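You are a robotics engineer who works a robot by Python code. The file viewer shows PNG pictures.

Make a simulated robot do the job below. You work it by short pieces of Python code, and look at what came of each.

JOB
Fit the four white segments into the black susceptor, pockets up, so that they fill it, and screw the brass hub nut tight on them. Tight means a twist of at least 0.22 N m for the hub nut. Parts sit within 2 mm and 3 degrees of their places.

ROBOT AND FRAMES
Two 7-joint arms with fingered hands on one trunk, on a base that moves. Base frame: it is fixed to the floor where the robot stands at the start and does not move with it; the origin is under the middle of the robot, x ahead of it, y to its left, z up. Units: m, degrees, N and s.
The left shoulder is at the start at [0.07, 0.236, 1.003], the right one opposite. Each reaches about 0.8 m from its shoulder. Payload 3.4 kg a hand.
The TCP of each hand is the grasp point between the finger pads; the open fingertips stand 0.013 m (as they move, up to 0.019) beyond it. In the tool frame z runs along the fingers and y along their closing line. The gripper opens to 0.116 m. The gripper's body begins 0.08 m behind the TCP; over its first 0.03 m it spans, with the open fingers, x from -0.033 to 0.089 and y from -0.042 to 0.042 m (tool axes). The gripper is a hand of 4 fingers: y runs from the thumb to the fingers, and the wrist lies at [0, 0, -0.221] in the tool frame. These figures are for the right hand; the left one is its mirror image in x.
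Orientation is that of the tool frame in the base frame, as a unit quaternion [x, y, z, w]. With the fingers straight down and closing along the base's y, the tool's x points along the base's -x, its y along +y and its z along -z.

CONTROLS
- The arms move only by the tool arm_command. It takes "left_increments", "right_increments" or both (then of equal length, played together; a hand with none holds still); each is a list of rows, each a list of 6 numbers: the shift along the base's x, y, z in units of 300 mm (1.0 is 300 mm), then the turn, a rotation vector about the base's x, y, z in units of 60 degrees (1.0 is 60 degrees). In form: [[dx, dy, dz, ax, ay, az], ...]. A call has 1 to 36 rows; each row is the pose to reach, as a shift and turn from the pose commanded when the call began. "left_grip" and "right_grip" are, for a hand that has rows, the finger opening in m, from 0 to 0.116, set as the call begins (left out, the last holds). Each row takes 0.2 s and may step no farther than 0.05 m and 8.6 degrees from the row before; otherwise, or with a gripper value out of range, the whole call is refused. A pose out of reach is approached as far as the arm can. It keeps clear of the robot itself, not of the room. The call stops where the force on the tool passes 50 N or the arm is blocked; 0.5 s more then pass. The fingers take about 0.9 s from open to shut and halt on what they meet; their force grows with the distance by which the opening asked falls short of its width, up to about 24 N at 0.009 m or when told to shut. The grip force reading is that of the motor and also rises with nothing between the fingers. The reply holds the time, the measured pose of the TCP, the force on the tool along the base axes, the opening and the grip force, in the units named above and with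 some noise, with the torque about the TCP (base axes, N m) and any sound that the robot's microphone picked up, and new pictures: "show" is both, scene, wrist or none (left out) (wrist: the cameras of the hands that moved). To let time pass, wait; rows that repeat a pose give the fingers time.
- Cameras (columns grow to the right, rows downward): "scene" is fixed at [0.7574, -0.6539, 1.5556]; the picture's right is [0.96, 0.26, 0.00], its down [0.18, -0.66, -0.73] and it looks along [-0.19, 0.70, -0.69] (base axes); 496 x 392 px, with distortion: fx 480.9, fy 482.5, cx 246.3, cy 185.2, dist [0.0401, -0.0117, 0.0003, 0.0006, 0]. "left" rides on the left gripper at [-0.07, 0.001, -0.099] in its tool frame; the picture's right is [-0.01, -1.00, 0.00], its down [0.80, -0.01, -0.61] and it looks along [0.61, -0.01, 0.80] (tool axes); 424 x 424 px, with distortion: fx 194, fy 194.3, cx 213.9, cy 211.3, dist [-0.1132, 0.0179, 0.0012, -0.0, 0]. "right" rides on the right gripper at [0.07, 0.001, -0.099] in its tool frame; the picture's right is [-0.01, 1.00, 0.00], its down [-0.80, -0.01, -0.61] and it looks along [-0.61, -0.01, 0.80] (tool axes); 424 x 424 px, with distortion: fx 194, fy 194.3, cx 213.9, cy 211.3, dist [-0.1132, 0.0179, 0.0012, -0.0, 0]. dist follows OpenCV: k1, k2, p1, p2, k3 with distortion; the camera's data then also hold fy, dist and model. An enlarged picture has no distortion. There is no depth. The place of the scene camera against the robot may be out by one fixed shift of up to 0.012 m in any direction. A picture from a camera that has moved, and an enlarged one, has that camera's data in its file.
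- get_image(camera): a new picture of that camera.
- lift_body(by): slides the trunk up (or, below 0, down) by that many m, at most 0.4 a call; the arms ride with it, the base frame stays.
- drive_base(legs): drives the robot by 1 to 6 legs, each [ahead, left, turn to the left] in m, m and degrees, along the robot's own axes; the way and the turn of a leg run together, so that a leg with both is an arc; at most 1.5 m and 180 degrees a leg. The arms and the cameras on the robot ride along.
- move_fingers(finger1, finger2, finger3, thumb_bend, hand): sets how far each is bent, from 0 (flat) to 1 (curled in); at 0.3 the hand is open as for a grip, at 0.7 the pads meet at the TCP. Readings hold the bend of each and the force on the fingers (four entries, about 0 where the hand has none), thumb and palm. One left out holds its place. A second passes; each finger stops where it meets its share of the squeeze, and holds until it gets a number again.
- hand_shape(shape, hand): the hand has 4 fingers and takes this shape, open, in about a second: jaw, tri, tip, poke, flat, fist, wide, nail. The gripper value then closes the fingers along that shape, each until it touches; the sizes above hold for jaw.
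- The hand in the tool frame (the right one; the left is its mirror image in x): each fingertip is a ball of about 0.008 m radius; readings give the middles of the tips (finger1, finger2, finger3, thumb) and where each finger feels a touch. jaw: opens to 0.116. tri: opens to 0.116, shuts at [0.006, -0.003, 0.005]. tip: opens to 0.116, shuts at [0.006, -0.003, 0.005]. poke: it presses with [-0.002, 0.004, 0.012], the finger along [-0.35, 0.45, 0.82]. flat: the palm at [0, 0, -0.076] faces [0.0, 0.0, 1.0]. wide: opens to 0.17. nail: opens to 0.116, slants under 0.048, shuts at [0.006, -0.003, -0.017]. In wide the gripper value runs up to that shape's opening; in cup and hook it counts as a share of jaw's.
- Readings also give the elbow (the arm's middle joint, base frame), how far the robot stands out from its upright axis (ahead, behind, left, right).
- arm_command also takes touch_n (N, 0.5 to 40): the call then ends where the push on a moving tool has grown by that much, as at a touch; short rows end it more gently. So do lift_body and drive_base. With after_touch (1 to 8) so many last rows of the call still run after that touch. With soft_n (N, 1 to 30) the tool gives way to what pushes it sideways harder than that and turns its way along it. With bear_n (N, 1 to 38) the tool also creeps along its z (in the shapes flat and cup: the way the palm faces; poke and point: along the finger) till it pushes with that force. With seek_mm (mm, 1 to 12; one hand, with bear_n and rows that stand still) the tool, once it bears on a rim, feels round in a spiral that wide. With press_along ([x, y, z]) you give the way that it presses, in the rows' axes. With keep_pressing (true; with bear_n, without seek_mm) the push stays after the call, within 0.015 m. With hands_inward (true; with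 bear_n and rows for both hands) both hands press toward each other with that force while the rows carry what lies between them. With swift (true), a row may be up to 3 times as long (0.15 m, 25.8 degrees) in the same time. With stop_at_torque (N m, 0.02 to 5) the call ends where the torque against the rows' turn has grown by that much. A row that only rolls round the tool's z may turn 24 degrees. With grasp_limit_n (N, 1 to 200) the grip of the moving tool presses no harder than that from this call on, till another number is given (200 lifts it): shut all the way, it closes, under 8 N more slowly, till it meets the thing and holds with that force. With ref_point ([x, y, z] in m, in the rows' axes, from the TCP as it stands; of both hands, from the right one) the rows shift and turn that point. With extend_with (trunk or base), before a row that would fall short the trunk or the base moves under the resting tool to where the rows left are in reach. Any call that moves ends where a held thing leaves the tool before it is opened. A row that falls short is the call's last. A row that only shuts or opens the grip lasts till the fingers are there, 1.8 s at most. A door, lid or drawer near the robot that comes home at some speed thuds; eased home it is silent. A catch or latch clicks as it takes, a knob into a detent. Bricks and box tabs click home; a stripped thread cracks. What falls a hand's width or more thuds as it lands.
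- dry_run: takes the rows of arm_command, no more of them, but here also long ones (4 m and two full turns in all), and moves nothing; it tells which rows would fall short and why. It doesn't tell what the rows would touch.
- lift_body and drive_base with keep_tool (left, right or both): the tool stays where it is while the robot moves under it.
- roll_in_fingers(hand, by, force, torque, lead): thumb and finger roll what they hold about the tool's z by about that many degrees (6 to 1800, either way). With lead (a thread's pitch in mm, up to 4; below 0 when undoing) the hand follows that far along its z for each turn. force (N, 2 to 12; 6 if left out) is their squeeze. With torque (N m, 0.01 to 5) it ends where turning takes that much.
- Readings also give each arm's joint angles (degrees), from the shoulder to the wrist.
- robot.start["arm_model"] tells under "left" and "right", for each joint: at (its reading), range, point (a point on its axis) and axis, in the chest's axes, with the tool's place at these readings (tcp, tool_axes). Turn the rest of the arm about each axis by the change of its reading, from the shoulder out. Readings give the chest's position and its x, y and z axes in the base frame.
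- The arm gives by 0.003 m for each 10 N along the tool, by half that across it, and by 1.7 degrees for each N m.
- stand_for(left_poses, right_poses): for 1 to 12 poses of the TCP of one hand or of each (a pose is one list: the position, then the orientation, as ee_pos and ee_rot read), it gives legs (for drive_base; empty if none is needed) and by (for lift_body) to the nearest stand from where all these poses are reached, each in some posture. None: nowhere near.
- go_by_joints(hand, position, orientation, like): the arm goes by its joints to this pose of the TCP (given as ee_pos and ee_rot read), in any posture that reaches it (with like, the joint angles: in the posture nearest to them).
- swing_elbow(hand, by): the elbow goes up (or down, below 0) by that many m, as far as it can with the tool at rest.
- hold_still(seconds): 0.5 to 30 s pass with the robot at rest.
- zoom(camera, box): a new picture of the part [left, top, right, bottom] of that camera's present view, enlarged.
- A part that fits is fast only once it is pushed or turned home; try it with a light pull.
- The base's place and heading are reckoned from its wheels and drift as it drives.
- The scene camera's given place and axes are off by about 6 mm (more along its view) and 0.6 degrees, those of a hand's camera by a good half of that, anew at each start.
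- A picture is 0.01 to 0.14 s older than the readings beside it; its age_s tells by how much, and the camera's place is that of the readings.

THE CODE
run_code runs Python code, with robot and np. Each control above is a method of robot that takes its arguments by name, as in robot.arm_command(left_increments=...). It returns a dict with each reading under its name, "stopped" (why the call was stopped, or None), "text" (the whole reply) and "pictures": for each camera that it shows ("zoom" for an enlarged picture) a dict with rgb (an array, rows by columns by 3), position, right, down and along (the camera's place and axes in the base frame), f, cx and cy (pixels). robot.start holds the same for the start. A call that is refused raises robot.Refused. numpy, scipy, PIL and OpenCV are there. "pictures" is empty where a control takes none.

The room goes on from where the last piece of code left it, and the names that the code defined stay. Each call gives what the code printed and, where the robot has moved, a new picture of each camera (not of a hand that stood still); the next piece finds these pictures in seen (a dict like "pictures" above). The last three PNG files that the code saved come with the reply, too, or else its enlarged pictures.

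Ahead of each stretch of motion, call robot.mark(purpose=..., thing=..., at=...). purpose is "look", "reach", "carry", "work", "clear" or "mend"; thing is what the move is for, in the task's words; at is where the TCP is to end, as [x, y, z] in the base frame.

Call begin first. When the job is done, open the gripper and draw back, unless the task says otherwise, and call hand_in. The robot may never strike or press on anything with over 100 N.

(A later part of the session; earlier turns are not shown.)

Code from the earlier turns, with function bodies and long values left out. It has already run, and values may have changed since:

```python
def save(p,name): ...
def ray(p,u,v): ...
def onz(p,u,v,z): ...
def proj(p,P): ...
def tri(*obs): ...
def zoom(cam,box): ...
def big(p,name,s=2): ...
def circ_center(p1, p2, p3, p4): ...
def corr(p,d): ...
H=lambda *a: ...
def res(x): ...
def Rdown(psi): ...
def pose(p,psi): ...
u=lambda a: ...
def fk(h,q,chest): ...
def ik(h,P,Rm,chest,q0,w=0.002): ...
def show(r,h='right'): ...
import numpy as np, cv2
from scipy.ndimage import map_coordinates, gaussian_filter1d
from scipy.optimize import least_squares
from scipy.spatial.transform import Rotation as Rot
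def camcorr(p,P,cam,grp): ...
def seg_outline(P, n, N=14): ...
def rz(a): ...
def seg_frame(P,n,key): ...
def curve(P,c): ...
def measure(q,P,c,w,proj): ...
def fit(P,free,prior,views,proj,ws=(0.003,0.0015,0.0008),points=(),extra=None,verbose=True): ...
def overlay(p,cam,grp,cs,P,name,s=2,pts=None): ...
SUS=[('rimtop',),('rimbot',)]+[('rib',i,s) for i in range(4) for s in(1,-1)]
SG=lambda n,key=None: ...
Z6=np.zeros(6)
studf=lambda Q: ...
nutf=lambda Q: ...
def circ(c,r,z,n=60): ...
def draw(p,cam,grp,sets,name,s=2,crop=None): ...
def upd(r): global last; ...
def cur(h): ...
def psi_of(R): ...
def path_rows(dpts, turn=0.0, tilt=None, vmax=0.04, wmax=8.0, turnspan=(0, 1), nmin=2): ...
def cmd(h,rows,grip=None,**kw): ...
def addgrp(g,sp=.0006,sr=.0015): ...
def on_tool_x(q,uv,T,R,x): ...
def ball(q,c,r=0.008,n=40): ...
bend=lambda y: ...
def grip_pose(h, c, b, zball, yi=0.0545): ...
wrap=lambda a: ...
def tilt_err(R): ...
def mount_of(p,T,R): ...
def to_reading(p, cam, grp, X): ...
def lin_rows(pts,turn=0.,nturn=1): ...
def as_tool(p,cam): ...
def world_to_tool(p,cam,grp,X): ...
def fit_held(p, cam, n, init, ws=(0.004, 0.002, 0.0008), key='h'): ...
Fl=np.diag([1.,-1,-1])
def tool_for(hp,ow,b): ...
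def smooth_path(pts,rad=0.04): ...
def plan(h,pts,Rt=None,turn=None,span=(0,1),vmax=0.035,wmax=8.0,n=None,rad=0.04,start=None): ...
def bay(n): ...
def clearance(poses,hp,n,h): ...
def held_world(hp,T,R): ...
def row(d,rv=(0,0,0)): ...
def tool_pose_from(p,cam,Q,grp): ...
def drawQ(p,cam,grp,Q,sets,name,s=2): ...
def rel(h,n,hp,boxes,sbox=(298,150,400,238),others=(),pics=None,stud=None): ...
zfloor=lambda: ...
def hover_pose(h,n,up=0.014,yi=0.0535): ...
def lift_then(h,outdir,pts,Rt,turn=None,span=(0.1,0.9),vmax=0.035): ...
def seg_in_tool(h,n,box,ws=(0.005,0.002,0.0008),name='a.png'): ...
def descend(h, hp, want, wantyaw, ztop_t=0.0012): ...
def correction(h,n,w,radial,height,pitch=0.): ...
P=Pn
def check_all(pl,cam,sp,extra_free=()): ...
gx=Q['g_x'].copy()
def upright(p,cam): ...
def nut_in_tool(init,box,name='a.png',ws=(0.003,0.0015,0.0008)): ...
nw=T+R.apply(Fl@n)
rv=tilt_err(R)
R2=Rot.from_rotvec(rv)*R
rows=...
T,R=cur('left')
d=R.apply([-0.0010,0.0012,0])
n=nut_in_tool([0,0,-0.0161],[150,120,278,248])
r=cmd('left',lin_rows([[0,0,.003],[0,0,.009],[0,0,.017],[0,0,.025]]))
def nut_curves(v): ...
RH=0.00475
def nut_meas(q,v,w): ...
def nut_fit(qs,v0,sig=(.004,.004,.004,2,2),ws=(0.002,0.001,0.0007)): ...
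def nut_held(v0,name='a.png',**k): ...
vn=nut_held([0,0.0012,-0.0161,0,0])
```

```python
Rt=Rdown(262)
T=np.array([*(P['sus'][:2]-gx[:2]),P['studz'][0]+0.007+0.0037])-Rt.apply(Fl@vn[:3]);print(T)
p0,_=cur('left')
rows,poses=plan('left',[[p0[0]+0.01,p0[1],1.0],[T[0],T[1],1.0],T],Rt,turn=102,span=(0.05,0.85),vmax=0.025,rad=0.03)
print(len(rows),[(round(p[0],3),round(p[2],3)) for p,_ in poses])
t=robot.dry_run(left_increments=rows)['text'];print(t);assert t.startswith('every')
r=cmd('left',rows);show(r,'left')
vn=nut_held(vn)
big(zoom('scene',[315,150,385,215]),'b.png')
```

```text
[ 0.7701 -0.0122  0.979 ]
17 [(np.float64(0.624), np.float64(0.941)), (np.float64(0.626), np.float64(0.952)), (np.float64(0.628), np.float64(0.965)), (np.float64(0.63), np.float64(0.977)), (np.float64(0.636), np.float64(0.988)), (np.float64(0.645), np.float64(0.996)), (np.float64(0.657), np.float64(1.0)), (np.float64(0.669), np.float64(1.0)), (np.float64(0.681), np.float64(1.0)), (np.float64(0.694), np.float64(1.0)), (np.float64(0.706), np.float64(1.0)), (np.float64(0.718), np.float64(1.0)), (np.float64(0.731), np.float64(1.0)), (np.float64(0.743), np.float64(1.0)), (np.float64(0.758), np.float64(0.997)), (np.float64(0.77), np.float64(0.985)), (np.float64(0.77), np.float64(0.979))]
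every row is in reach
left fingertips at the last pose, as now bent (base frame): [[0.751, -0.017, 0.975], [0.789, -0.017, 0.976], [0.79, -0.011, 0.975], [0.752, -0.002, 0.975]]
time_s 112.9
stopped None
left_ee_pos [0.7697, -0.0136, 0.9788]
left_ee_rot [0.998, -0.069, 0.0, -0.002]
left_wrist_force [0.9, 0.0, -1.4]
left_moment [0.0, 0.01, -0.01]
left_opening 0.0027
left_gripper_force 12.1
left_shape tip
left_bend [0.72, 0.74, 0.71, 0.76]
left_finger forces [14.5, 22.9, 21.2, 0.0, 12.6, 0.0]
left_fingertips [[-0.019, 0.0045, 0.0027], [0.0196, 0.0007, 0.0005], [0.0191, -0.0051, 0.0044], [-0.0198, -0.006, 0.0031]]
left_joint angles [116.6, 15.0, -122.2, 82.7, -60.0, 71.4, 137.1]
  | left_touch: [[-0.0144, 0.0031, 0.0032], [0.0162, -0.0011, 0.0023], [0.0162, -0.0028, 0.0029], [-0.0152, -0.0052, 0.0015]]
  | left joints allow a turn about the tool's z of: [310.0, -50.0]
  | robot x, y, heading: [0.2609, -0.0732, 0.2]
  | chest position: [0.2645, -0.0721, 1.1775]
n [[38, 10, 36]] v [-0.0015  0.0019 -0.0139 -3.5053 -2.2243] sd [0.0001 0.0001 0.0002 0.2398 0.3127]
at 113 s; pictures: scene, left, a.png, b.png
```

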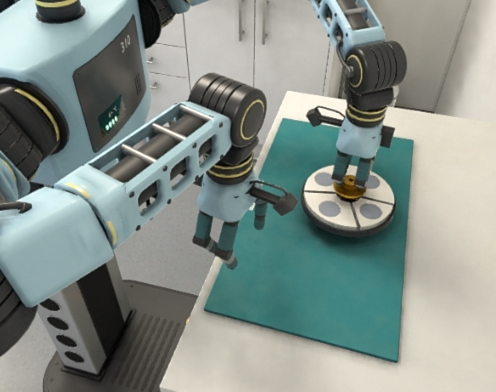

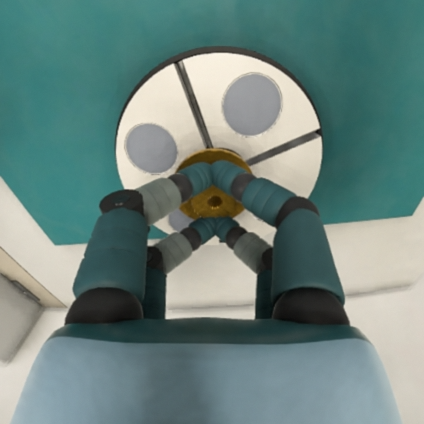

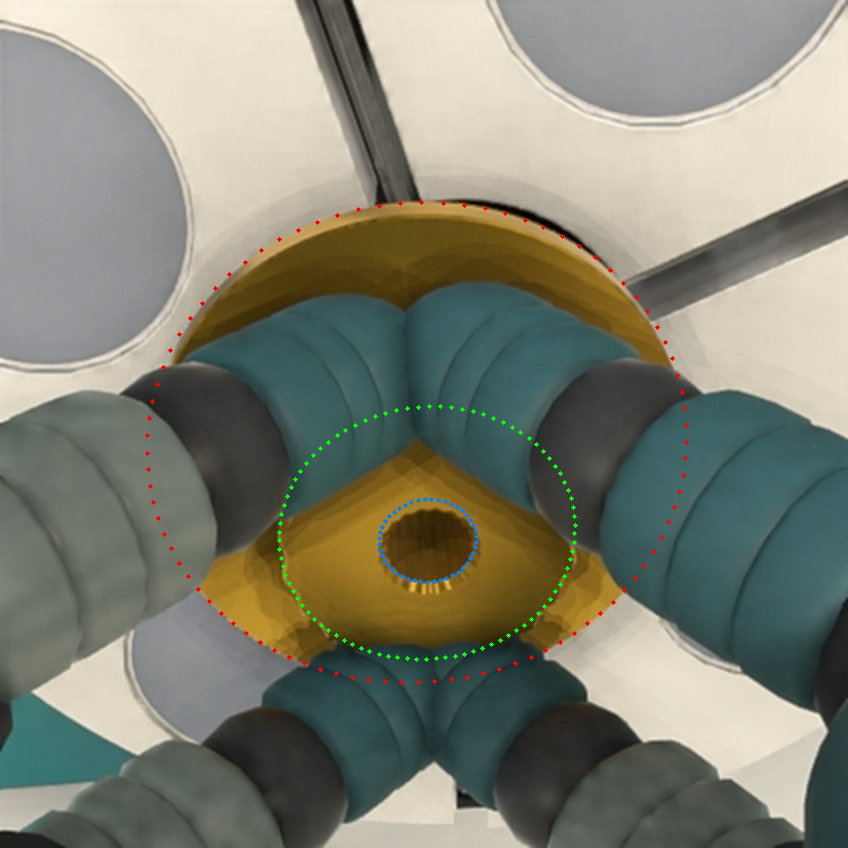

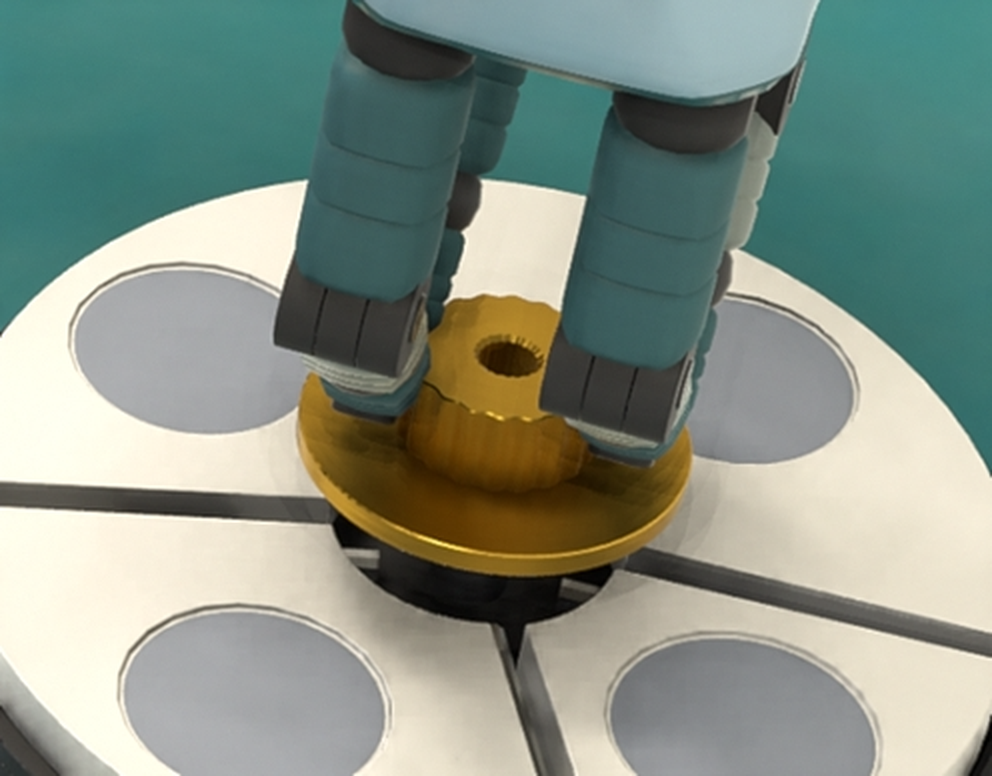

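```python
TF=0.0036
def nut_curves(v):
    Rn=Rot.from_rotvec([np.radians(v[3]),np.radians(v[4]),0]).as_matrix()
    a=np.linspace(0,2*np.pi,120,endpoint=False);e=np.c_[np.cos(a),np.sin(a),0*a]@Rn.T;ax=Rn[:,2]
    return [(v[:3]+0.0289*e-ax*0.0002,e),(v[:3]-ax*(TF-0.0002)+0.0289*e,e),(v[:3]+ax*.014+0.0147*e,e),(v[:3]+ax*.014+RH*e[::4],-e[::4])]
def nut_meas(q,v,w):
    im=q['rgb'].astype(float);Hh,W=im.shape[:2];out=[]
    for ci,(X,Nn) in enumerate(nut_curves(v)[:3]):
        V=q['position']-X;V/=np.linalg.norm(V,axis=1)[:,None];face=(V*Nn).sum(1)
        T=np.cross(Nn,[0,0,1.]);uv=proj(q,X);t=proj(q,X+T*1e-4)-uv;t/=np.linalg.norm(t,axis=1)[:,None]
        n=np.c_[t[:,1],-t[:,0]];n*=np.sign(((proj(q,X+Nn*1e-4)-uv)*n).sum(1))[:,None]
        ww=max(2.5,w*q['f']/np.linalg.norm(q['position']-v[:3]));s=np.arange(-ww-3,ww+3.01,0.25)
        for i in range(len(X)):
            if (ci in(0,2) and face[i]>0) or (ci==1 and face[i]<0.03): continue
            L=uv[i]+s[:,None]*n[i]
            if L.min()<2 or L[:,0].max()>W-3 or L[:,1].max()>Hh-3: continue
            col=np.stack([map_coordinates(im[...,j],[L[:,1],L[:,0]],order=1) for j in range(3)],1)
            y=col[:,0]-col[:,2]
            g=-gaussian_filter1d(y,2.5,order=1)*4;j=12+np.argmax(g[12:-12])
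            if j<=12 or j>=len(s)-13 or g[j]<7: continue
            a,b=col[j-11],col[j+11]
            if a[0]<a[2]+45 or b[0]>b[2]+38 or b[1]>b[0]+12: continue
            out.append((ci,i,*(uv[i]+s[j]*n[i]),*n[i]))
    return np.array(out).reshape(-1,6)
def nut_fit(qs,v0,holes=(),sig=(.004,.004,.004,4,4),ws=(0.002,0.001,0.0007)):
    v=np.array(v0,float);v0=v.copy()
    for w_ in ws:
        M=[nut_meas(q,v,w_) for q in qs]
        def res(x):
            cs=nut_curves(x);r=[np.zeros(0)]
            for q,m in zip(qs,M):
                for ci in range(3):
                    mm=m[m[:,0]==ci]
                    if len(mm): r.append(((proj(q,cs[ci][0][mm[:,1].astype(int)])-mm[:,2:4])*mm[:,4:6]).sum(1)*(1,1,0.5)[ci])
            r=np.concatenate(r)
            hr=[(proj(q,cs[3][0].mean(0))[0]-uv)/0.7 for q,uv in holes]
            return np.r_[np.sign(r)*np.sqrt(2*np.log1p(r*r/2)),(x-v0)/np.array(sig),np.ravel(hr)]
        s=least_squares(res,v,x_scale='jac');v=s.x
    print('n',[[int((m[:,0]==c).sum()) for c in range(3)] for m in M],'sd',np.sqrt(np.diag(np.linalg.inv(s.jac.T@s.jac))),'hole res',s.fun[len(s.fun)-2*len(holes):])
    return v
def nut_world(v0=None,hole_l=None,hole_s=None,ws=(0.002,0.001,0.0007)):
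    pl=zoom('left',[105,35,335,265]);pn=zoom('left',[150,120,278,248]);sp=zoom('scene',[315,150,385,215])
    Q=dict(P);Q['g_x']=np.r_[gx[:3],0,0,0]
    allc=[c for m in 'ABCD' for c in SG(m,'f'+m)[:1]];pr={'g_x':(Z6,[.003]*3+[.004]*3)}
    Q,SD=fit(Q,['g_x'],pr,[(pl,'l','x',SUS[:2])],proj,ws=(0.005,0.003),verbose=False)
    Q,SD=fit(Q,['g_x'],pr,[(pl,'l','x',SUS[:2]+allc)],proj,ws=(0.002,0.001,0.0007))
    Tt,Rtt=tool_pose_from(pl,'l',Q,'x')
    if v0 is None: v0=[*(Tt+Rtt.apply(Fl@vn[:3])),0,0]
    q1=camcorr(pn,Q,'l','x');q2=camcorr(sp,Q,'s',None)
    holes=([(q1,H(*hole_l))] if hole_l else [])+([(q2,H(*hole_s))] if hole_s else [])
    v=nut_fit([q1,q2],v0,holes,ws=ws)
    ax=Rot.from_rotvec([np.radians(v[3]),np.radians(v[4]),0]).as_matrix()[:,2];bot=v[:3]-ax*TF
    print('g',Q['g_x']);print('bottom centre vs stud (mm)',1e3*(bot[:2]-P['sus'][:2]),'over stud top %.2f, over segments %.2f'%(1e3*(bot[2]-P['studz'][0]),1e3*(bot[2]-zfloor()-.012)),'tilt',v[3:])
    print('tool true',Tt,'tool tilt',np.degrees(tilt_err(Rtt)),'nut in tool',Fl@Rtt.inv().apply(v[:3]-Tt))
    sets=[c[0] for c in nut_curves(v)]
    drawQ(pn,'l','x',Q,sets+[curve(Q,c)[0] for c in allc],'a.png');drawQ(sp,'s',None,Q,sets,'b.png')
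    return v,Tt,Rtt,bot
v,Tt,Rtt,bot=nut_world(hole_l=(430,550),hole_s=(510,355))
```

```text
[(179, 0.18)]
n [[22, 35, 2], [11, 57, 24]] sd [0.     0.     0.0001 0.198  0.2021] hole res [-0.3559 -1.3785 -1.4893  1.5315]
g [-0.0006 -0.0006  0.0022  0.001   0.0005  0.    ]
bottom centre vs stud (mm) [-0.3011 -4.5371] over stud top 6.53, over segments 19.13 tilt [-3.535  -0.8537]
tool true [ 0.7706 -0.0141  0.9798] tool tilt [-0.2266  0.1072  0.    ] nut in tool [ 0.      0.0021 -0.0153]
at 113 s; pictures: a.png, b.png
```

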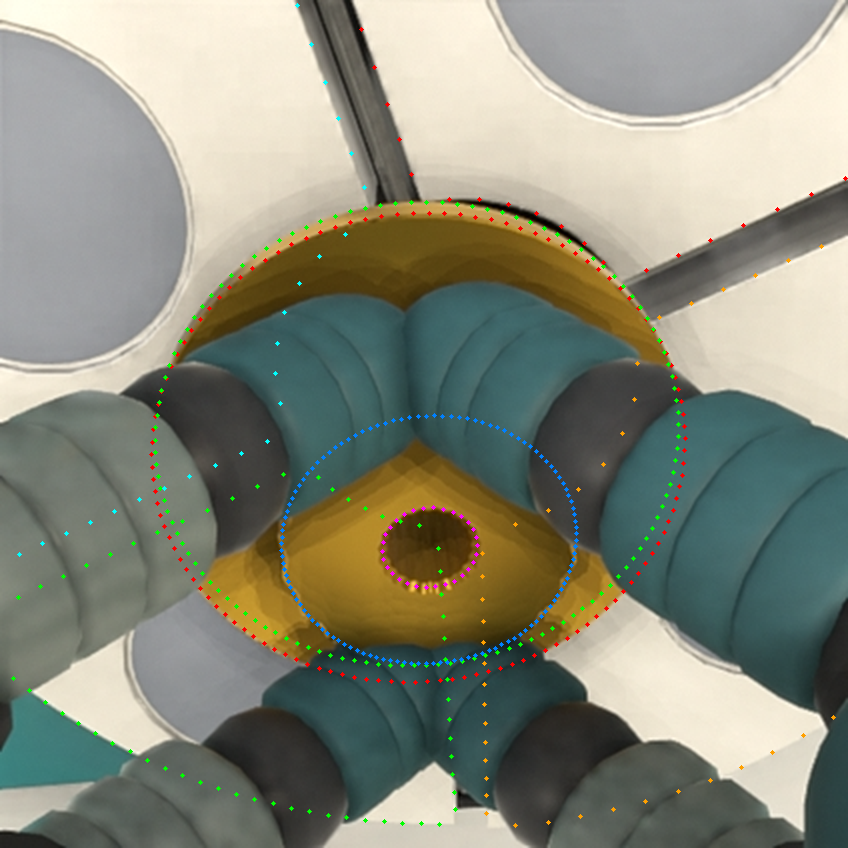

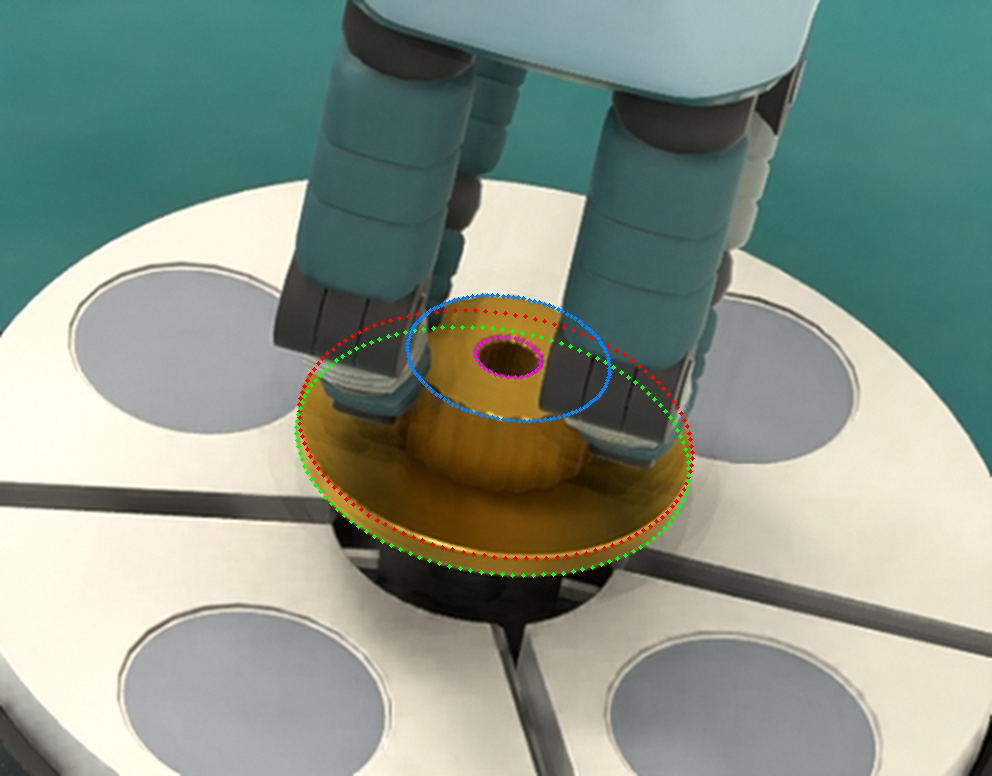

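```python
def nut_corr(v,Tt,bot,height):
    dR=Rot.from_rotvec([-np.radians(v[3]),-np.radians(v[4]),0])
    bd=np.array([*P['sus'][:2],P['studz'][0]+height])
    return bd+dR.apply(Tt-bot)-Tt,dR.as_rotvec(),np.array([*(bd+[0,0,TF]),0,0])
d,rv,vexp=nut_corr(v,Tt,bot,0.002);print(d,np.degrees(rv))
r=cmd('left',[row(d*f,rv*f) for f in(0.3,0.65,0.9,1)],touch_n=3);show(r,'left')
v,Tt,Rtt,bot=nut_world(vexp)
```

```text
[ 0.0006  0.0034 -0.0047] [3.535  0.8537 0.    ]
time_s 114.2
stopped None
left_ee_pos [0.772, -0.0088, 0.9742]
left_ee_rot [0.997, -0.067, -0.008, -0.033]
left_wrist_force [-0.3, -0.9, -1.2]
left_moment [-0.03, -0.02, -0.01]
left_opening 0.0001
left_gripper_force 12.2
left_shape tip
left_bend [0.72, 0.75, 0.7, 0.75]
left_finger forces [14.6, 22.3, 22.3, 0.0, 12.6, 0.0]
left_fingertips [[-0.0197, 0.0042, 0.0027], [0.0189, -0.0011, 0.0014], [0.0188, -0.0073, 0.0055], [-0.0196, -0.0036, 0.0025]]
left_joint angles [116.2, 12.5, -123.2, 80.5, -60.3, 73.8, 137.5]
  | left_touch: [[-0.0143, 0.0021, 0.0026], [0.0159, -0.0028, 0.0035], [0.0165, -0.004, 0.004], [-0.0147, -0.0031, 0.0026]]
  | left joints allow a turn about the tool's z of: [310.0, -50.0]
  | robot x, y, heading: [0.2609, -0.0732, 0.2]
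  | chest position: [0.2639, -0.0741, 1.1763]
[(168, 0.16)]
n [[22, 39, 1], [12, 56, 26]] sd [0.     0.     0.0001 0.203  0.2055] hole res []
g [-0.0011  0.0006  0.001  -0.0005 -0.0016 -0.0024]
bottom centre vs stud (mm) [-0.0314  0.5826] over stud top 1.35, over segments 13.95 tilt [-0.0722  2.1276]
tool true [ 0.7715 -0.0105  0.9751] tool tilt [-3.7197 -0.5194 -0.    ] nut in tool [-0.0003  0.0023 -0.016 ]
at 114 s; pictures: scene, left, a.png, b.png
```

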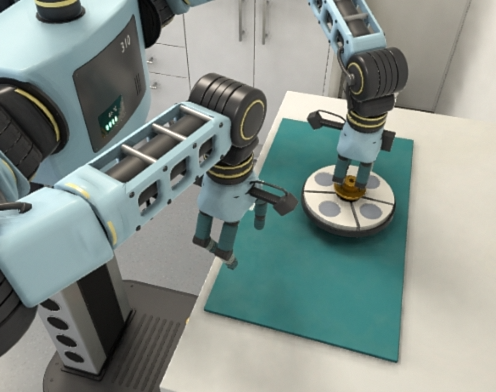

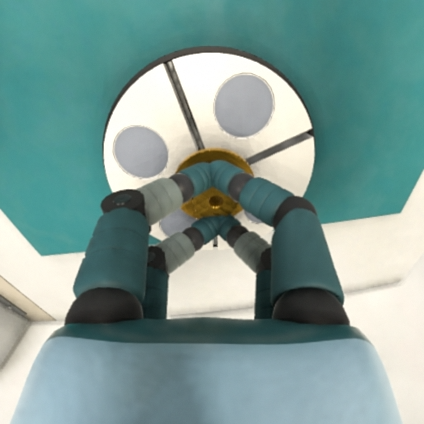

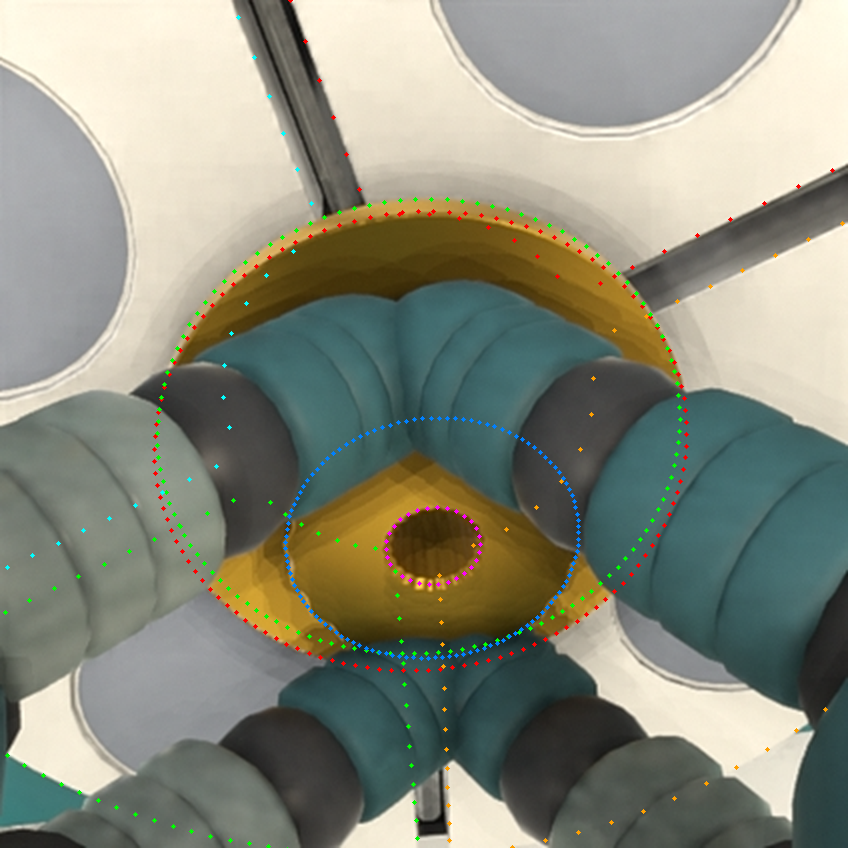

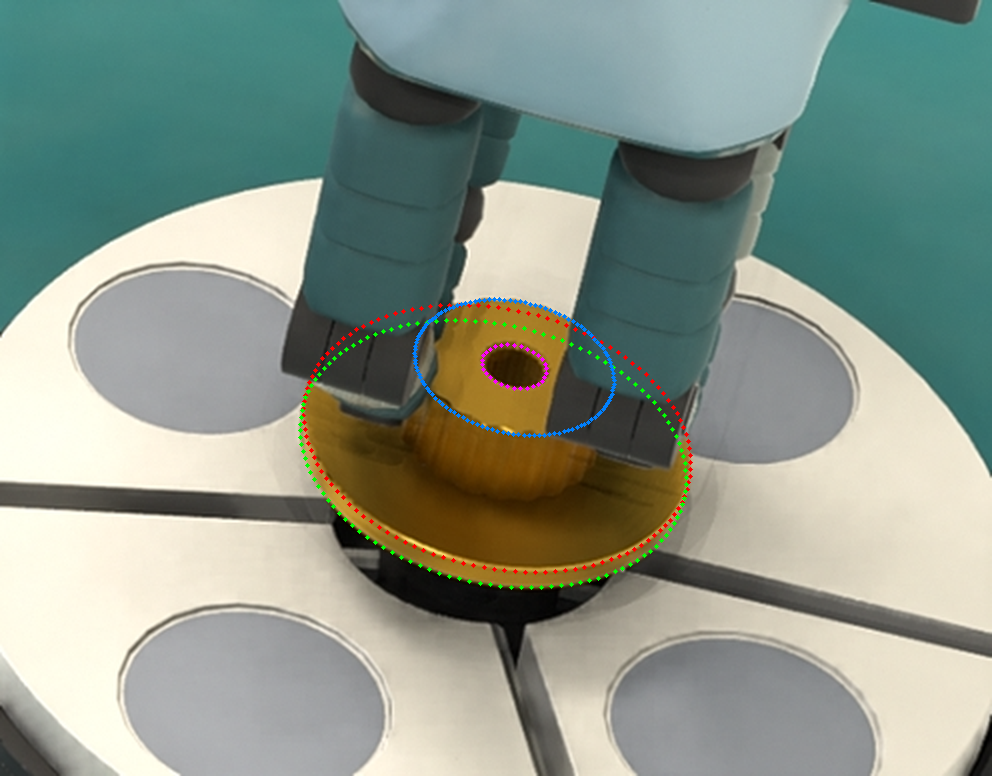

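```python
d,rv,vexp=nut_corr(v,Tt,bot,0.0005);print(d,np.degrees(rv))
rows=[row(d*0.6,rv*0.6),row(d,rv)]+[row(d+[0,0,-0.001*i],rv) for i in range(1,8)]
r=cmd('left',rows,touch_n=3);show(r,'left')
dz=r['left_ee_pos'][2]-0.9742
v,Tt,Rtt,bot=nut_world(np.array([*P['sus'][:2],v[2]+dz,0,0]),ws=(0.003,0.0015,0.0007))
```

```text
[-0.0007 -0.0006 -0.0009] [ 0.0722 -2.1276  0.    ]
time_s 116.7
stopped stopped in row 9 (left hand): the force on the tool changed by as much as was asked; the commanded pose now lies on the row's line, as far along as the tool got
left_ee_pos [0.7709, -0.0102, 0.9669]
left_ee_rot [0.997, -0.067, 0.01, -0.033]
left_wrist_force [0.8, -0.9, 0.1]
left_moment [-0.04, -0.04, 0.0]
left_opening 0.0
left_gripper_force 12.3
left_shape tip
left_bend [0.72, 0.75, 0.7, 0.76]
left_finger forces [17.5, 18.9, 22.1, 0.1, 11.8, 0.0]
left_fingertips [[-0.0186, 0.0041, 0.0018], [0.0187, -0.0016, 0.0], [0.0192, -0.0089, 0.0052], [-0.0199, -0.0037, 0.0026]]
left_joint angles [116.6, 12.6, -123.9, 82.6, -62.1, 71.4, 139.5]
  | left_touch: [[-0.0137, 0.0022, 0.0057], [0.015, -0.0032, 0.0066], [0.0145, -0.0054, 0.0063], [-0.0149, -0.0019, 0.0019]]
  | left joints allow a turn about the tool's z of: [310.0, -40.0]
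  | robot x, y, heading: [0.2609, -0.0732, 0.2]
  | chest position: [0.2639, -0.0741, 1.1763]
  | stopped in row 9 (left hand): the force on the tool changed by as much as was asked; the commanded pose now lies on the row's line, as far along as the tool got
[(160, 0.17)]
n [[23, 42, 1], [19, 55, 21]] sd [0.     0.     0.0001 0.1751 0.1765] hole res []
g [-0.0006  0.0012  0.001  -0.0001 -0.0009 -0.0016]
bottom centre vs stud (mm) [-0.2191  0.2546] over stud top -5.87, over segments 6.74 tilt [1.1799 4.0892]
tool true [ 0.7716 -0.0113  0.9689] tool tilt [-3.819   1.3967  0.    ] nut in tool [-0.001   0.0026 -0.017 ]
at 117 s; pictures: scene, left, a.png, b.png
```

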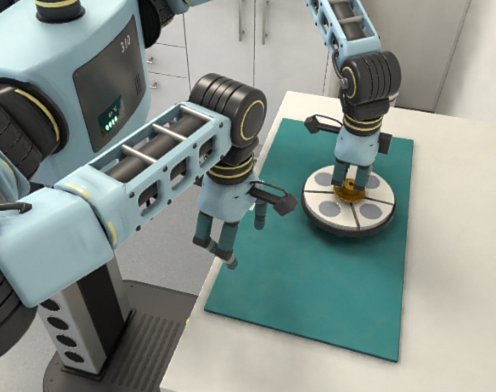

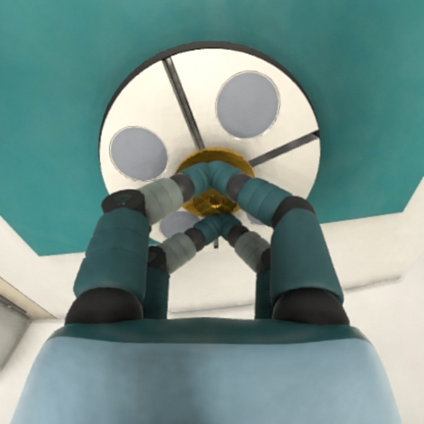

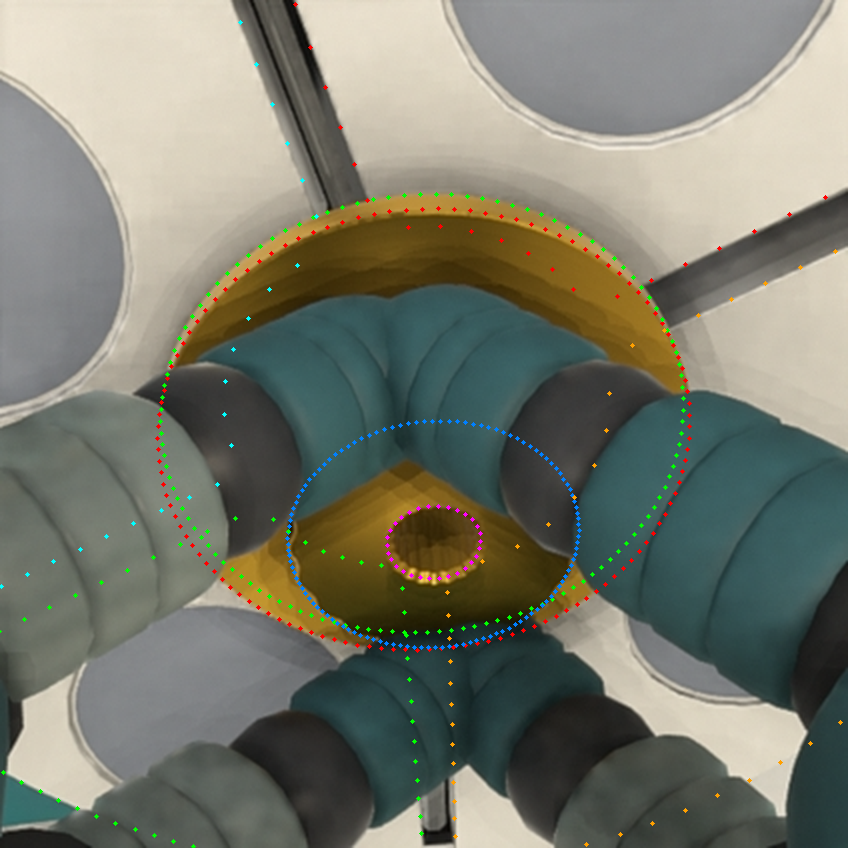

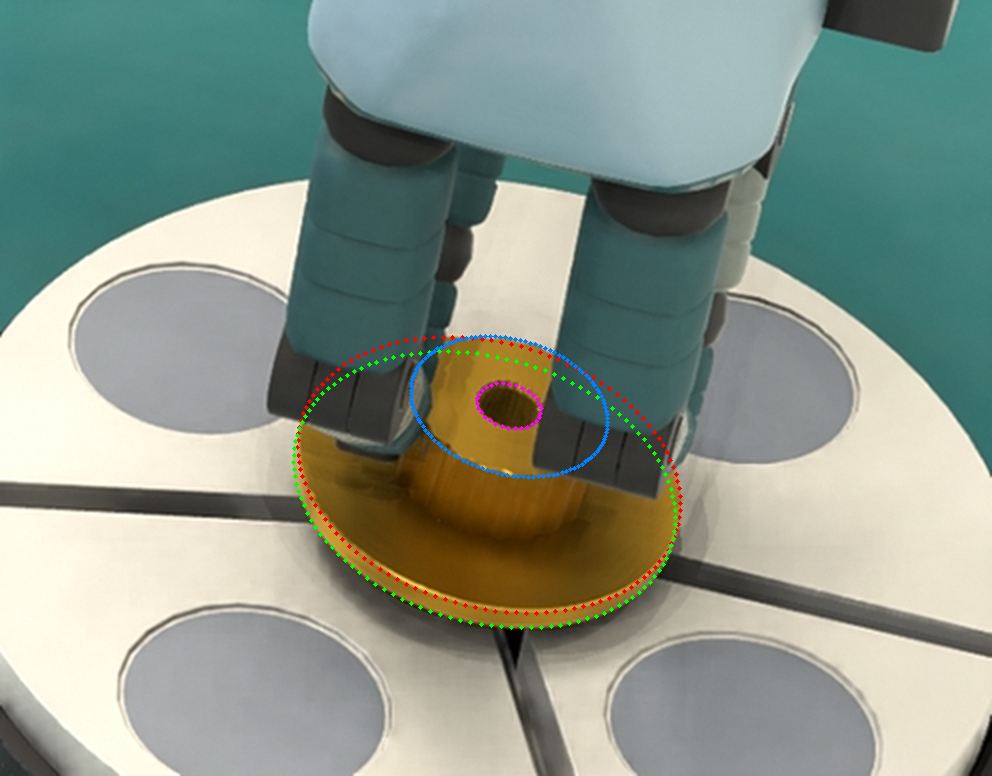

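```python
robot.mark(purpose='work',thing='brass hub nut',at=[0.771,-0.008,0.967])
def center_tool(Tt,Rtt,zflange,depth=0.0160):
    rv=tilt_err(Rtt);R2=Rot.from_rotvec(rv)*Rtt
    return np.array([*P['sus'][:2],zflange])-R2.apply(Fl@np.array([0,0.0005,-depth]))-Tt,rv
d,rv=center_tool(Tt,Rtt,v[2],0.0165);print(d,np.degrees(rv))
r=cmd('left',[row([0,0,0]),row([0,0,0]),row(d*0.3,rv*0.3),row(d*0.7,rv*0.7),row(d,rv)],0.022);show(r,'left')
v,Tt,Rtt,bot=nut_world(np.array([*P['sus'][:2],v[2]-0.0005,0,0]),ws=(0.003,0.0015,0.0007))
```

```text
[-0.0003  0.0031 -0.0003] [-3.819   1.3967  0.    ]
time_s 118.7
stopped None
left_ee_pos [0.7699, -0.0083, 0.9681]
left_ee_rot [0.998, -0.066, 0.001, -0.001]
left_wrist_force [0.4, 0.5, 0.4]
left_moment [0.01, 0.03, 0.03]
left_opening 0.0219
left_gripper_force 0.0
left_shape tip
left_bend [0.62, 0.62, 0.62, 0.63]
left_finger forces [0.1, 0.0, 0.0, 0.1, 0.0, 0.1]
left_fingertips [[-0.0188, 0.0193, 0.0055], [0.0186, 0.0195, 0.005], [0.0188, -0.0201, 0.004], [-0.0191, -0.0191, 0.005]]
left_joint angles [115.9, 15.7, -123.0, 83.5, -61.0, 70.0, 137.5]
  | left joints allow a turn about the tool's z of: [310.0, -50.0]
  | robot x, y, heading: [0.2609, -0.0732, 0.2]
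  | chest position: [0.2636, -0.0738, 1.1763]
[(191, 0.18)]
n [[39, 30, 0], [21, 53, 28]] sd [0.     0.0001 0.0001 0.1605 0.1588] hole res []
g [-0.001  -0.0003  0.0005  0.0051 -0.0038 -0.0011]
bottom centre vs stud (mm) [0.1212 0.0376] over stud top -7.15, over segments 5.45 tilt [ 0.445  -0.3554]
tool true [ 0.7709 -0.0085  0.9691] tool tilt [-0.466   0.4709  0.    ] nut in tool [ 0.0002  0.0007 -0.0183]
at 119 s; pictures: scene, left, a.png, b.png
```

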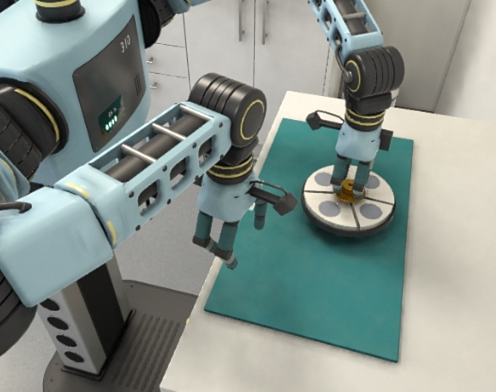

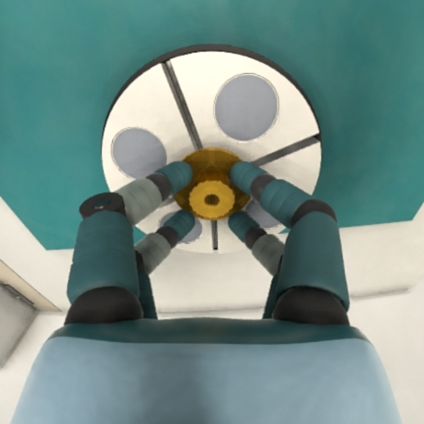

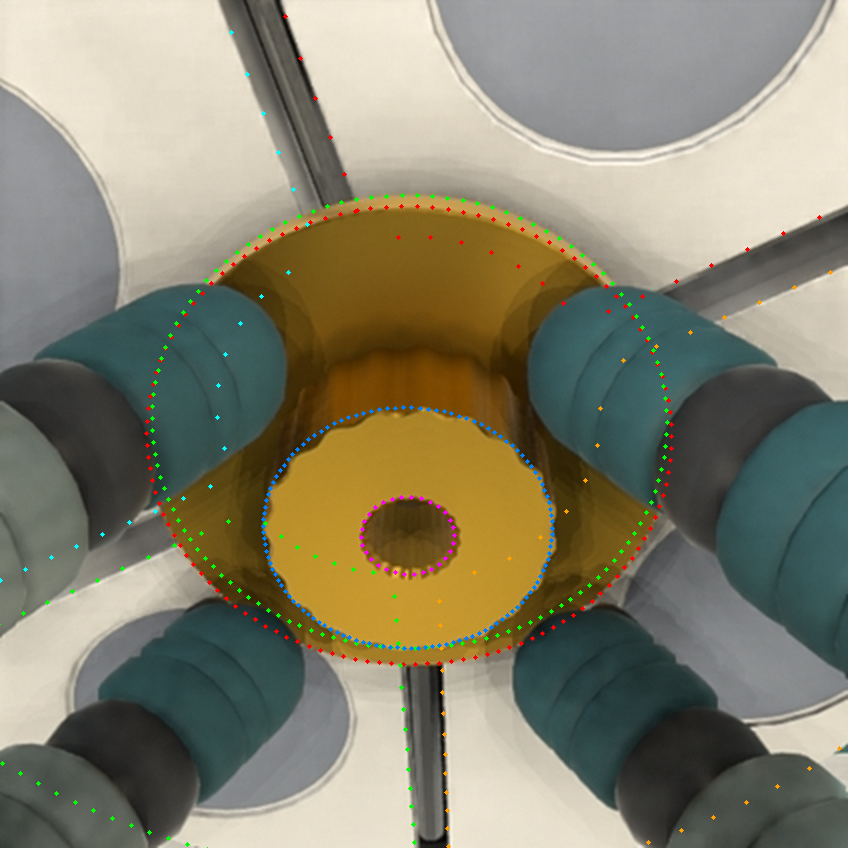

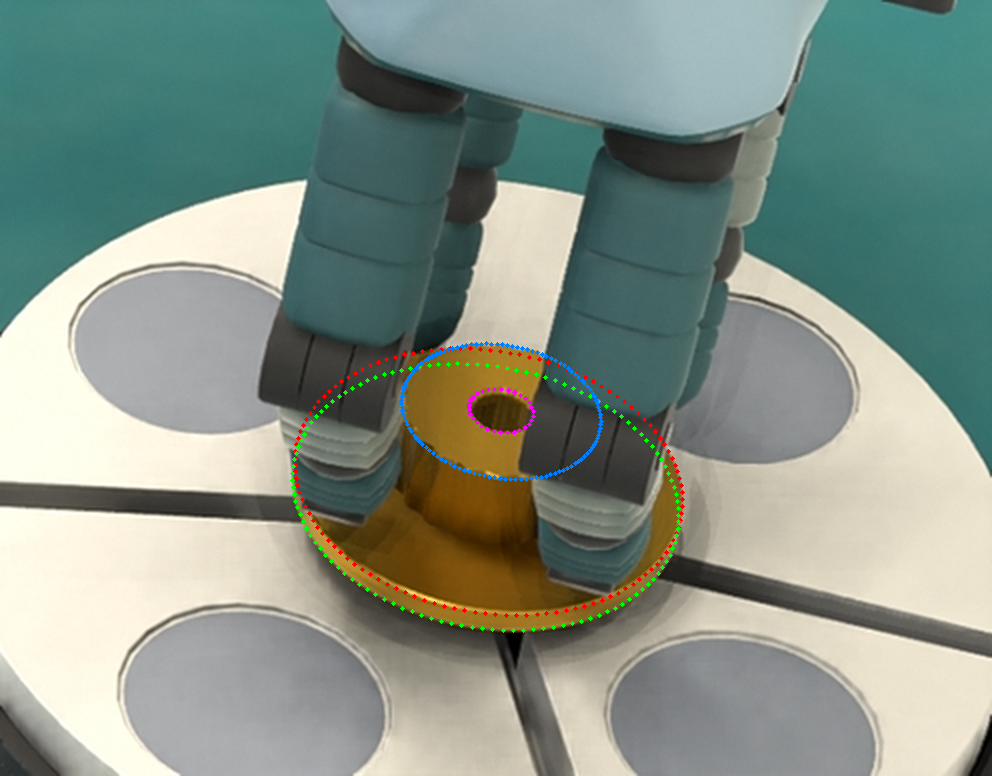

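```python
r=cmd('left',[row([0,0,-0.0012]),row([0,0,-0.002]),row([0,0,-0.002])],0.004);show(r,'left')
def turn_rows(deg,step=23.,lead=0.,ease=True):
    s=np.sign(deg);a=abs(deg);st_=[]
    n=int(np.ceil(a/step))+(1 if ease else 0)
    wts=np.ones(n)
    if ease and n>2: wts[0]=wts[-1]=0.5
    ang=np.cumsum(wts)/wts.sum()*a
    return [row([0,0,-lead*x/360],[0,0,np.radians(s*x)]) for x in ang]
ff=r['left_finger forces'];print(ff)
```

```text
time_s 120.0
stopped None
left_ee_pos [0.77, -0.0064, 0.9656]
left_ee_rot [0.998, -0.066, 0.0, 0.0]
left_wrist_force [0.5, -2.2, -0.3]
left_moment [-0.01, -0.02, 0.01]
left_opening 0.0064
left_gripper_force 6.3
left_shape tip
left_bend [0.7, 0.7, 0.7, 0.69]
left_finger forces [4.5, 4.9, 3.2, 0.1, 3.1, 0.0]
left_fingertips [[-0.0192, 0.0088, 0.0026], [0.0189, 0.0087, 0.0027], [0.0191, -0.0083, 0.0032], [-0.0192, -0.0073, 0.0026]]
left_joint angles [115.6, 15.9, -123.1, 83.7, -61.1, 69.8, 137.5]
  | left_touch: [[-0.0128, 0.0064, 0.0027], [0.0129, 0.0082, 0.0028], [0.0132, -0.0071, 0.003], [-0.0131, -0.0059, 0.0028]]
  | left joints allow a turn about the tool's z of: [310.0, -50.0]
  | robot x, y, heading: [0.2609, -0.0732, 0.2]
  | chest position: [0.264, -0.0745, 1.1763]
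[4.5, 4.9, 3.2, 0.1, 3.1, 0.0]
at 120 s; pictures: scene, left
```

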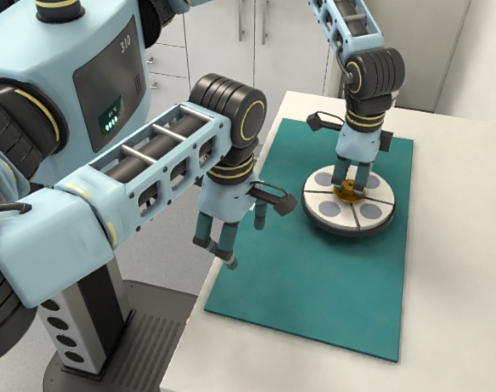

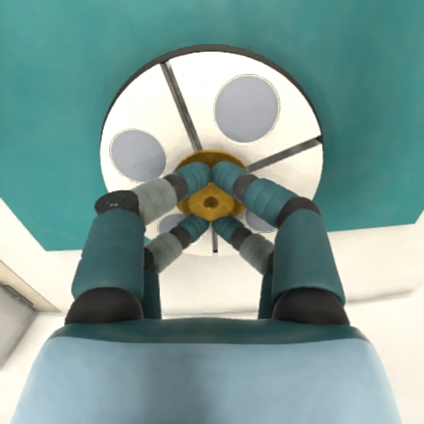

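```python
r=cmd('left',turn_rows(-295),bear_n=2,stop_at_torque=0.14);show(r,'left')
v,Tt,Rtt,bot=nut_world(np.array([*P['sus'][:2],v[2]-0.001,0,0]),ws=(0.002,0.001,0.0007))
```

```text
time_s 123.5
stopped None
left_ee_pos [0.77, -0.0061, 0.9651]
left_ee_rot [0.877, 0.48, 0.0, 0.002]
left_wrist_force [0.9, -1.1, 2.3]
left_moment [-0.01, 0.02, 0.02]
left_opening 0.0026
left_gripper_force 1.3
left_shape tip
left_bend [0.7, 0.69, 0.69, 0.71]
left_finger forces [3.7, 4.6, 1.4, 0.1, 3.5, 0.0]
left_fingertips [[-0.0185, 0.0095, 0.0046], [0.0185, 0.0086, 0.0034], [0.019, -0.0097, 0.0042], [-0.0195, -0.0082, 0.0042]]
left_joint angles [97.3, 22.7, -97.9, 83.9, -82.9, 85.4, -152.3]
  | left_touch: [[-0.0134, 0.0062, 0.0044], [0.0127, 0.0076, 0.0043], [0.0122, -0.0071, 0.0043], [-0.0132, -0.0061, 0.0039]]
  | left joints allow a turn about the tool's z of: [20.0, -330.0]
  | robot x, y, heading: [0.2608, -0.0732, 0.2]
  | chest position: [0.2637, -0.0745, 1.1763]
[(178, 0.1)]
n [[18, 36, 4], [19, 56, 11]] sd [0.     0.0001 0.0001 0.1478 0.2181] hole res []
g [ 0.0008 -0.001   0.0009  0.0012  0.0001  0.0002]
bottom centre vs stud (mm) [0.0719 0.1074] over stud top -8.24, over segments 4.36 tilt [ 0.5178 -0.2031]
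tool true [ 0.7715 -0.0082  0.9658] tool tilt [0.0727 0.2257 0.    ] nut in tool [ 0.0004  0.0005 -0.0161]
at 123 s; pictures: scene, left, a.png, b.png
```

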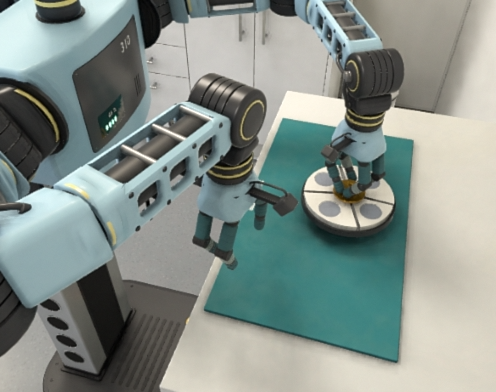

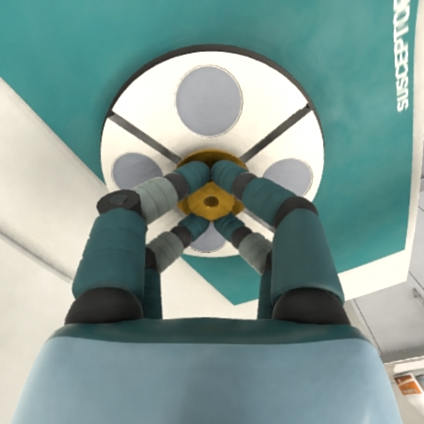

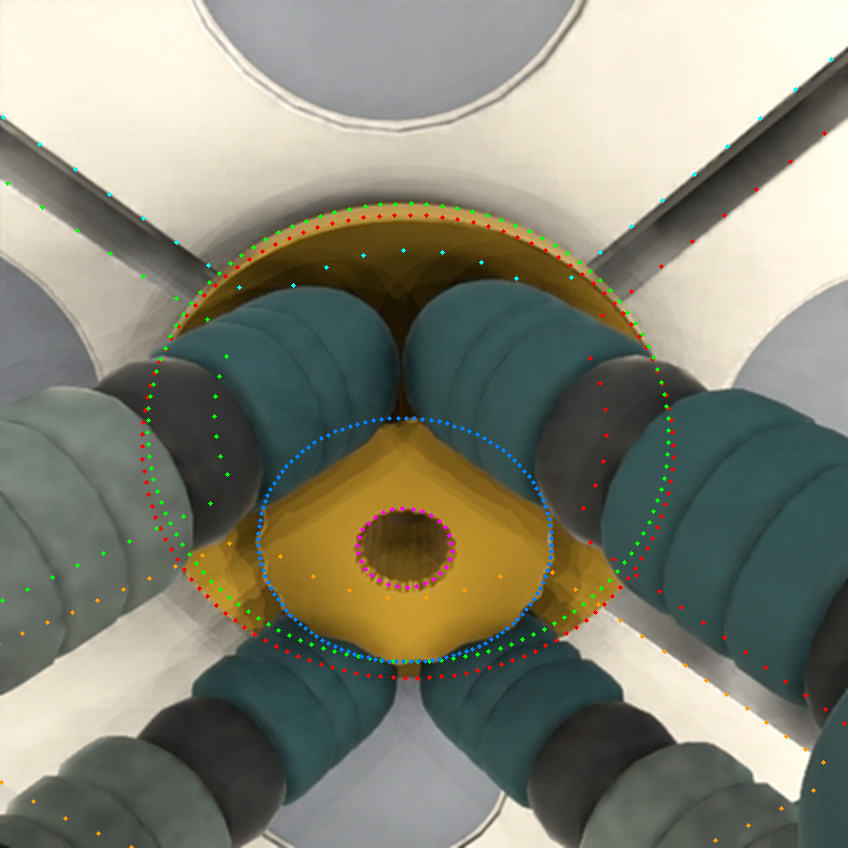

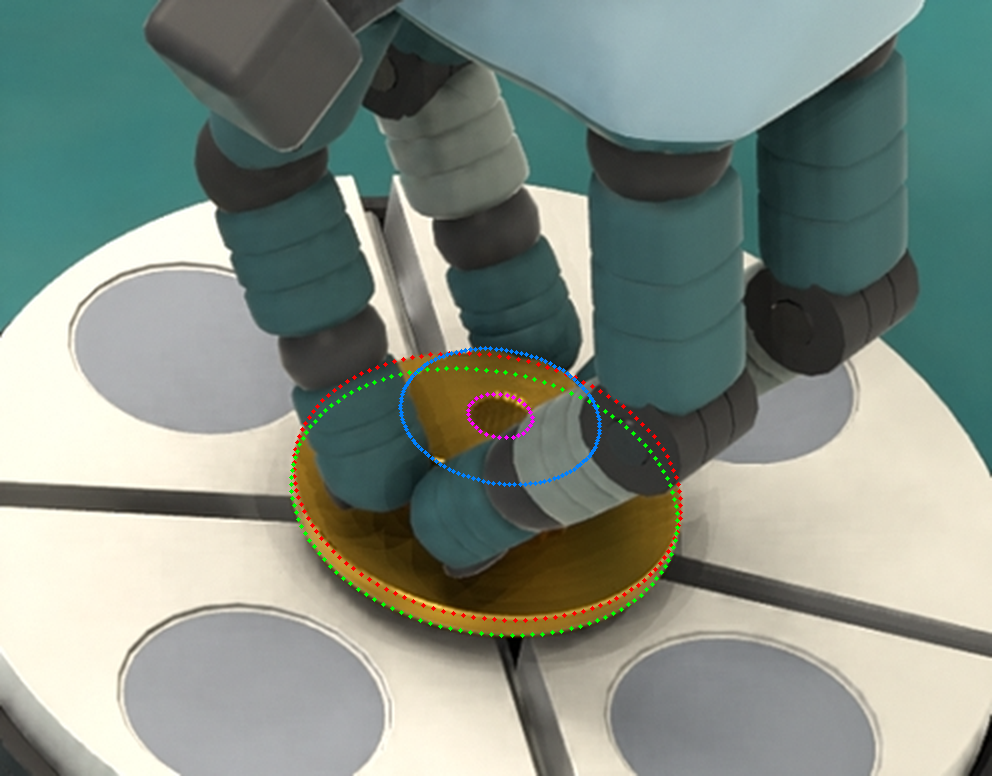

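```python
def stroke(deg=318,torque=0.14,grip=0.004,back=None,up=0.0015):
    back=back or deg
    rows=[row([0,0,up*0.5]),row([0,0,up])]+[[0.,0.,up/0.3,*x[3:]] for x in turn_rows(back)]
    r=cmd('left',rows,0.022);assert r['stopped'] is None,r['stopped']
    r=cmd('left',[row([0,0,-up*0.7]),row([0,0,-up+0.0004]),row([0,0,-up+0.0004])],grip)
    print('grip',r['left_finger forces'],r['left_wrist_force'],r['left_ee_pos'],r['left_joint angles'][-1])
    assert sorted(r['left_finger forces'][:5])[2]>1.0
    r=cmd('left',turn_rows(-deg),bear_n=2,stop_at_torque=torque)
    print('turn',r['stopped'],r['left_finger forces'],r['left_wrist_force'],r['left_moment'],r['left_ee_pos'],r['left_joint angles'][-1])
    return r
for k in range(2):
    r=stroke()
    v,Tt,Rtt,bot=nut_world(np.array([*P['sus'][:2],v[2]-0.0011,0,0]),ws=(0.002,0.001,0.0007))
    if r['stopped']: break
show(r,'left')
```

```text
grip [2.8, 4.4, 3.4, 0.0, 4.8, 0.1] [0.2, -1.7, 0.8] [0.7702, -0.007, 0.9637] 162.7
turn None [6.3, 7.7, 6.1, 0.0, 7.7, 0.1] [2.5, -2.4, 2.1] [0.01, -0.01, 0.03] [0.7714, -0.0071, 0.9612] -152.0
[(168, 0.11)]
n [[16, 38, 3], [18, 57, 10]] sd [0.     0.0001 0.0001 0.1534 0.224 ] hole res []
g [ 0.0026 -0.0009  0.0017  0.0012 -0.001   0.0012]
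bottom centre vs stud (mm) [0.056  0.1318] over stud top -9.32, over segments 3.28 tilt [ 0.4756 -0.2224]
tool true [ 0.7713 -0.0086  0.9638] tool tilt [-0.0719  0.3519  0.    ] nut in tool [ 0.0008  0.0005 -0.0151]
grip [3.9, 3.9, 4.7, 0.0, 1.9, 0.0] [1.6, -0.4, -0.3] [0.7705, -0.0062, 0.9614] 164.6
turn None [5.6, 5.2, 5.7, 0.0, 4.4, 0.0] [0.8, -0.5, 1.7] [-0.03, 0.04, 0.03] [0.7701, -0.0086, 0.961] -152.0
[(163, 0.13)]
n [[18, 36, 4], [17, 56, 10]] sd [0.     0.0001 0.0001 0.1512 0.2214] hole res []
g [ 0.0004 -0.0008  0.0007  0.002  -0.0002  0.0007]
bottom centre vs stud (mm) [0.0429 0.1191] over stud top -10.40, over segments 2.20 tilt [ 0.4186 -0.2223]
tool true [ 0.7709 -0.0083  0.9619] tool tilt [0.0152 0.1895 0.    ] nut in tool [ 0.0008  0.0001 -0.0143]
time_s 143.7
stopped None
left_ee_pos [0.7701, -0.0086, 0.961]
left_ee_rot [0.878, 0.479, -0.001, 0.002]
left_wrist_force [0.8, -0.5, 1.7]
left_moment [-0.03, 0.04, 0.03]
left_opening 0.0043
left_gripper_force 3.2
left_shape tip
left_bend [0.7, 0.69, 0.7, 0.69]
left_finger forces [5.6, 5.2, 5.7, 0.0, 4.4, 0.0]
left_fingertips [[-0.0186, 0.0098, 0.0045], [0.0195, 0.0089, 0.0043], [0.0189, -0.0093, 0.0041], [-0.0197, -0.0074, 0.0036]]
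left_joint angles [93.1, 22.9, -92.7, 84.0, -87.2, 88.5, -152.0]
  | left_touch: [[-0.0138, 0.0062, 0.0043], [0.0137, 0.0059, 0.0045], [0.0139, -0.0048, 0.0043], [-0.0143, -0.0054, 0.0044]]
  | left joints allow a turn about the tool's z of: [20.0, -320.0]
  | robot x, y, heading: [0.2608, -0.0732, 0.2]
  | chest position: [0.2644, -0.0735, 1.1754]
at 144 s; pictures: scene, left, a.png, b.png
```

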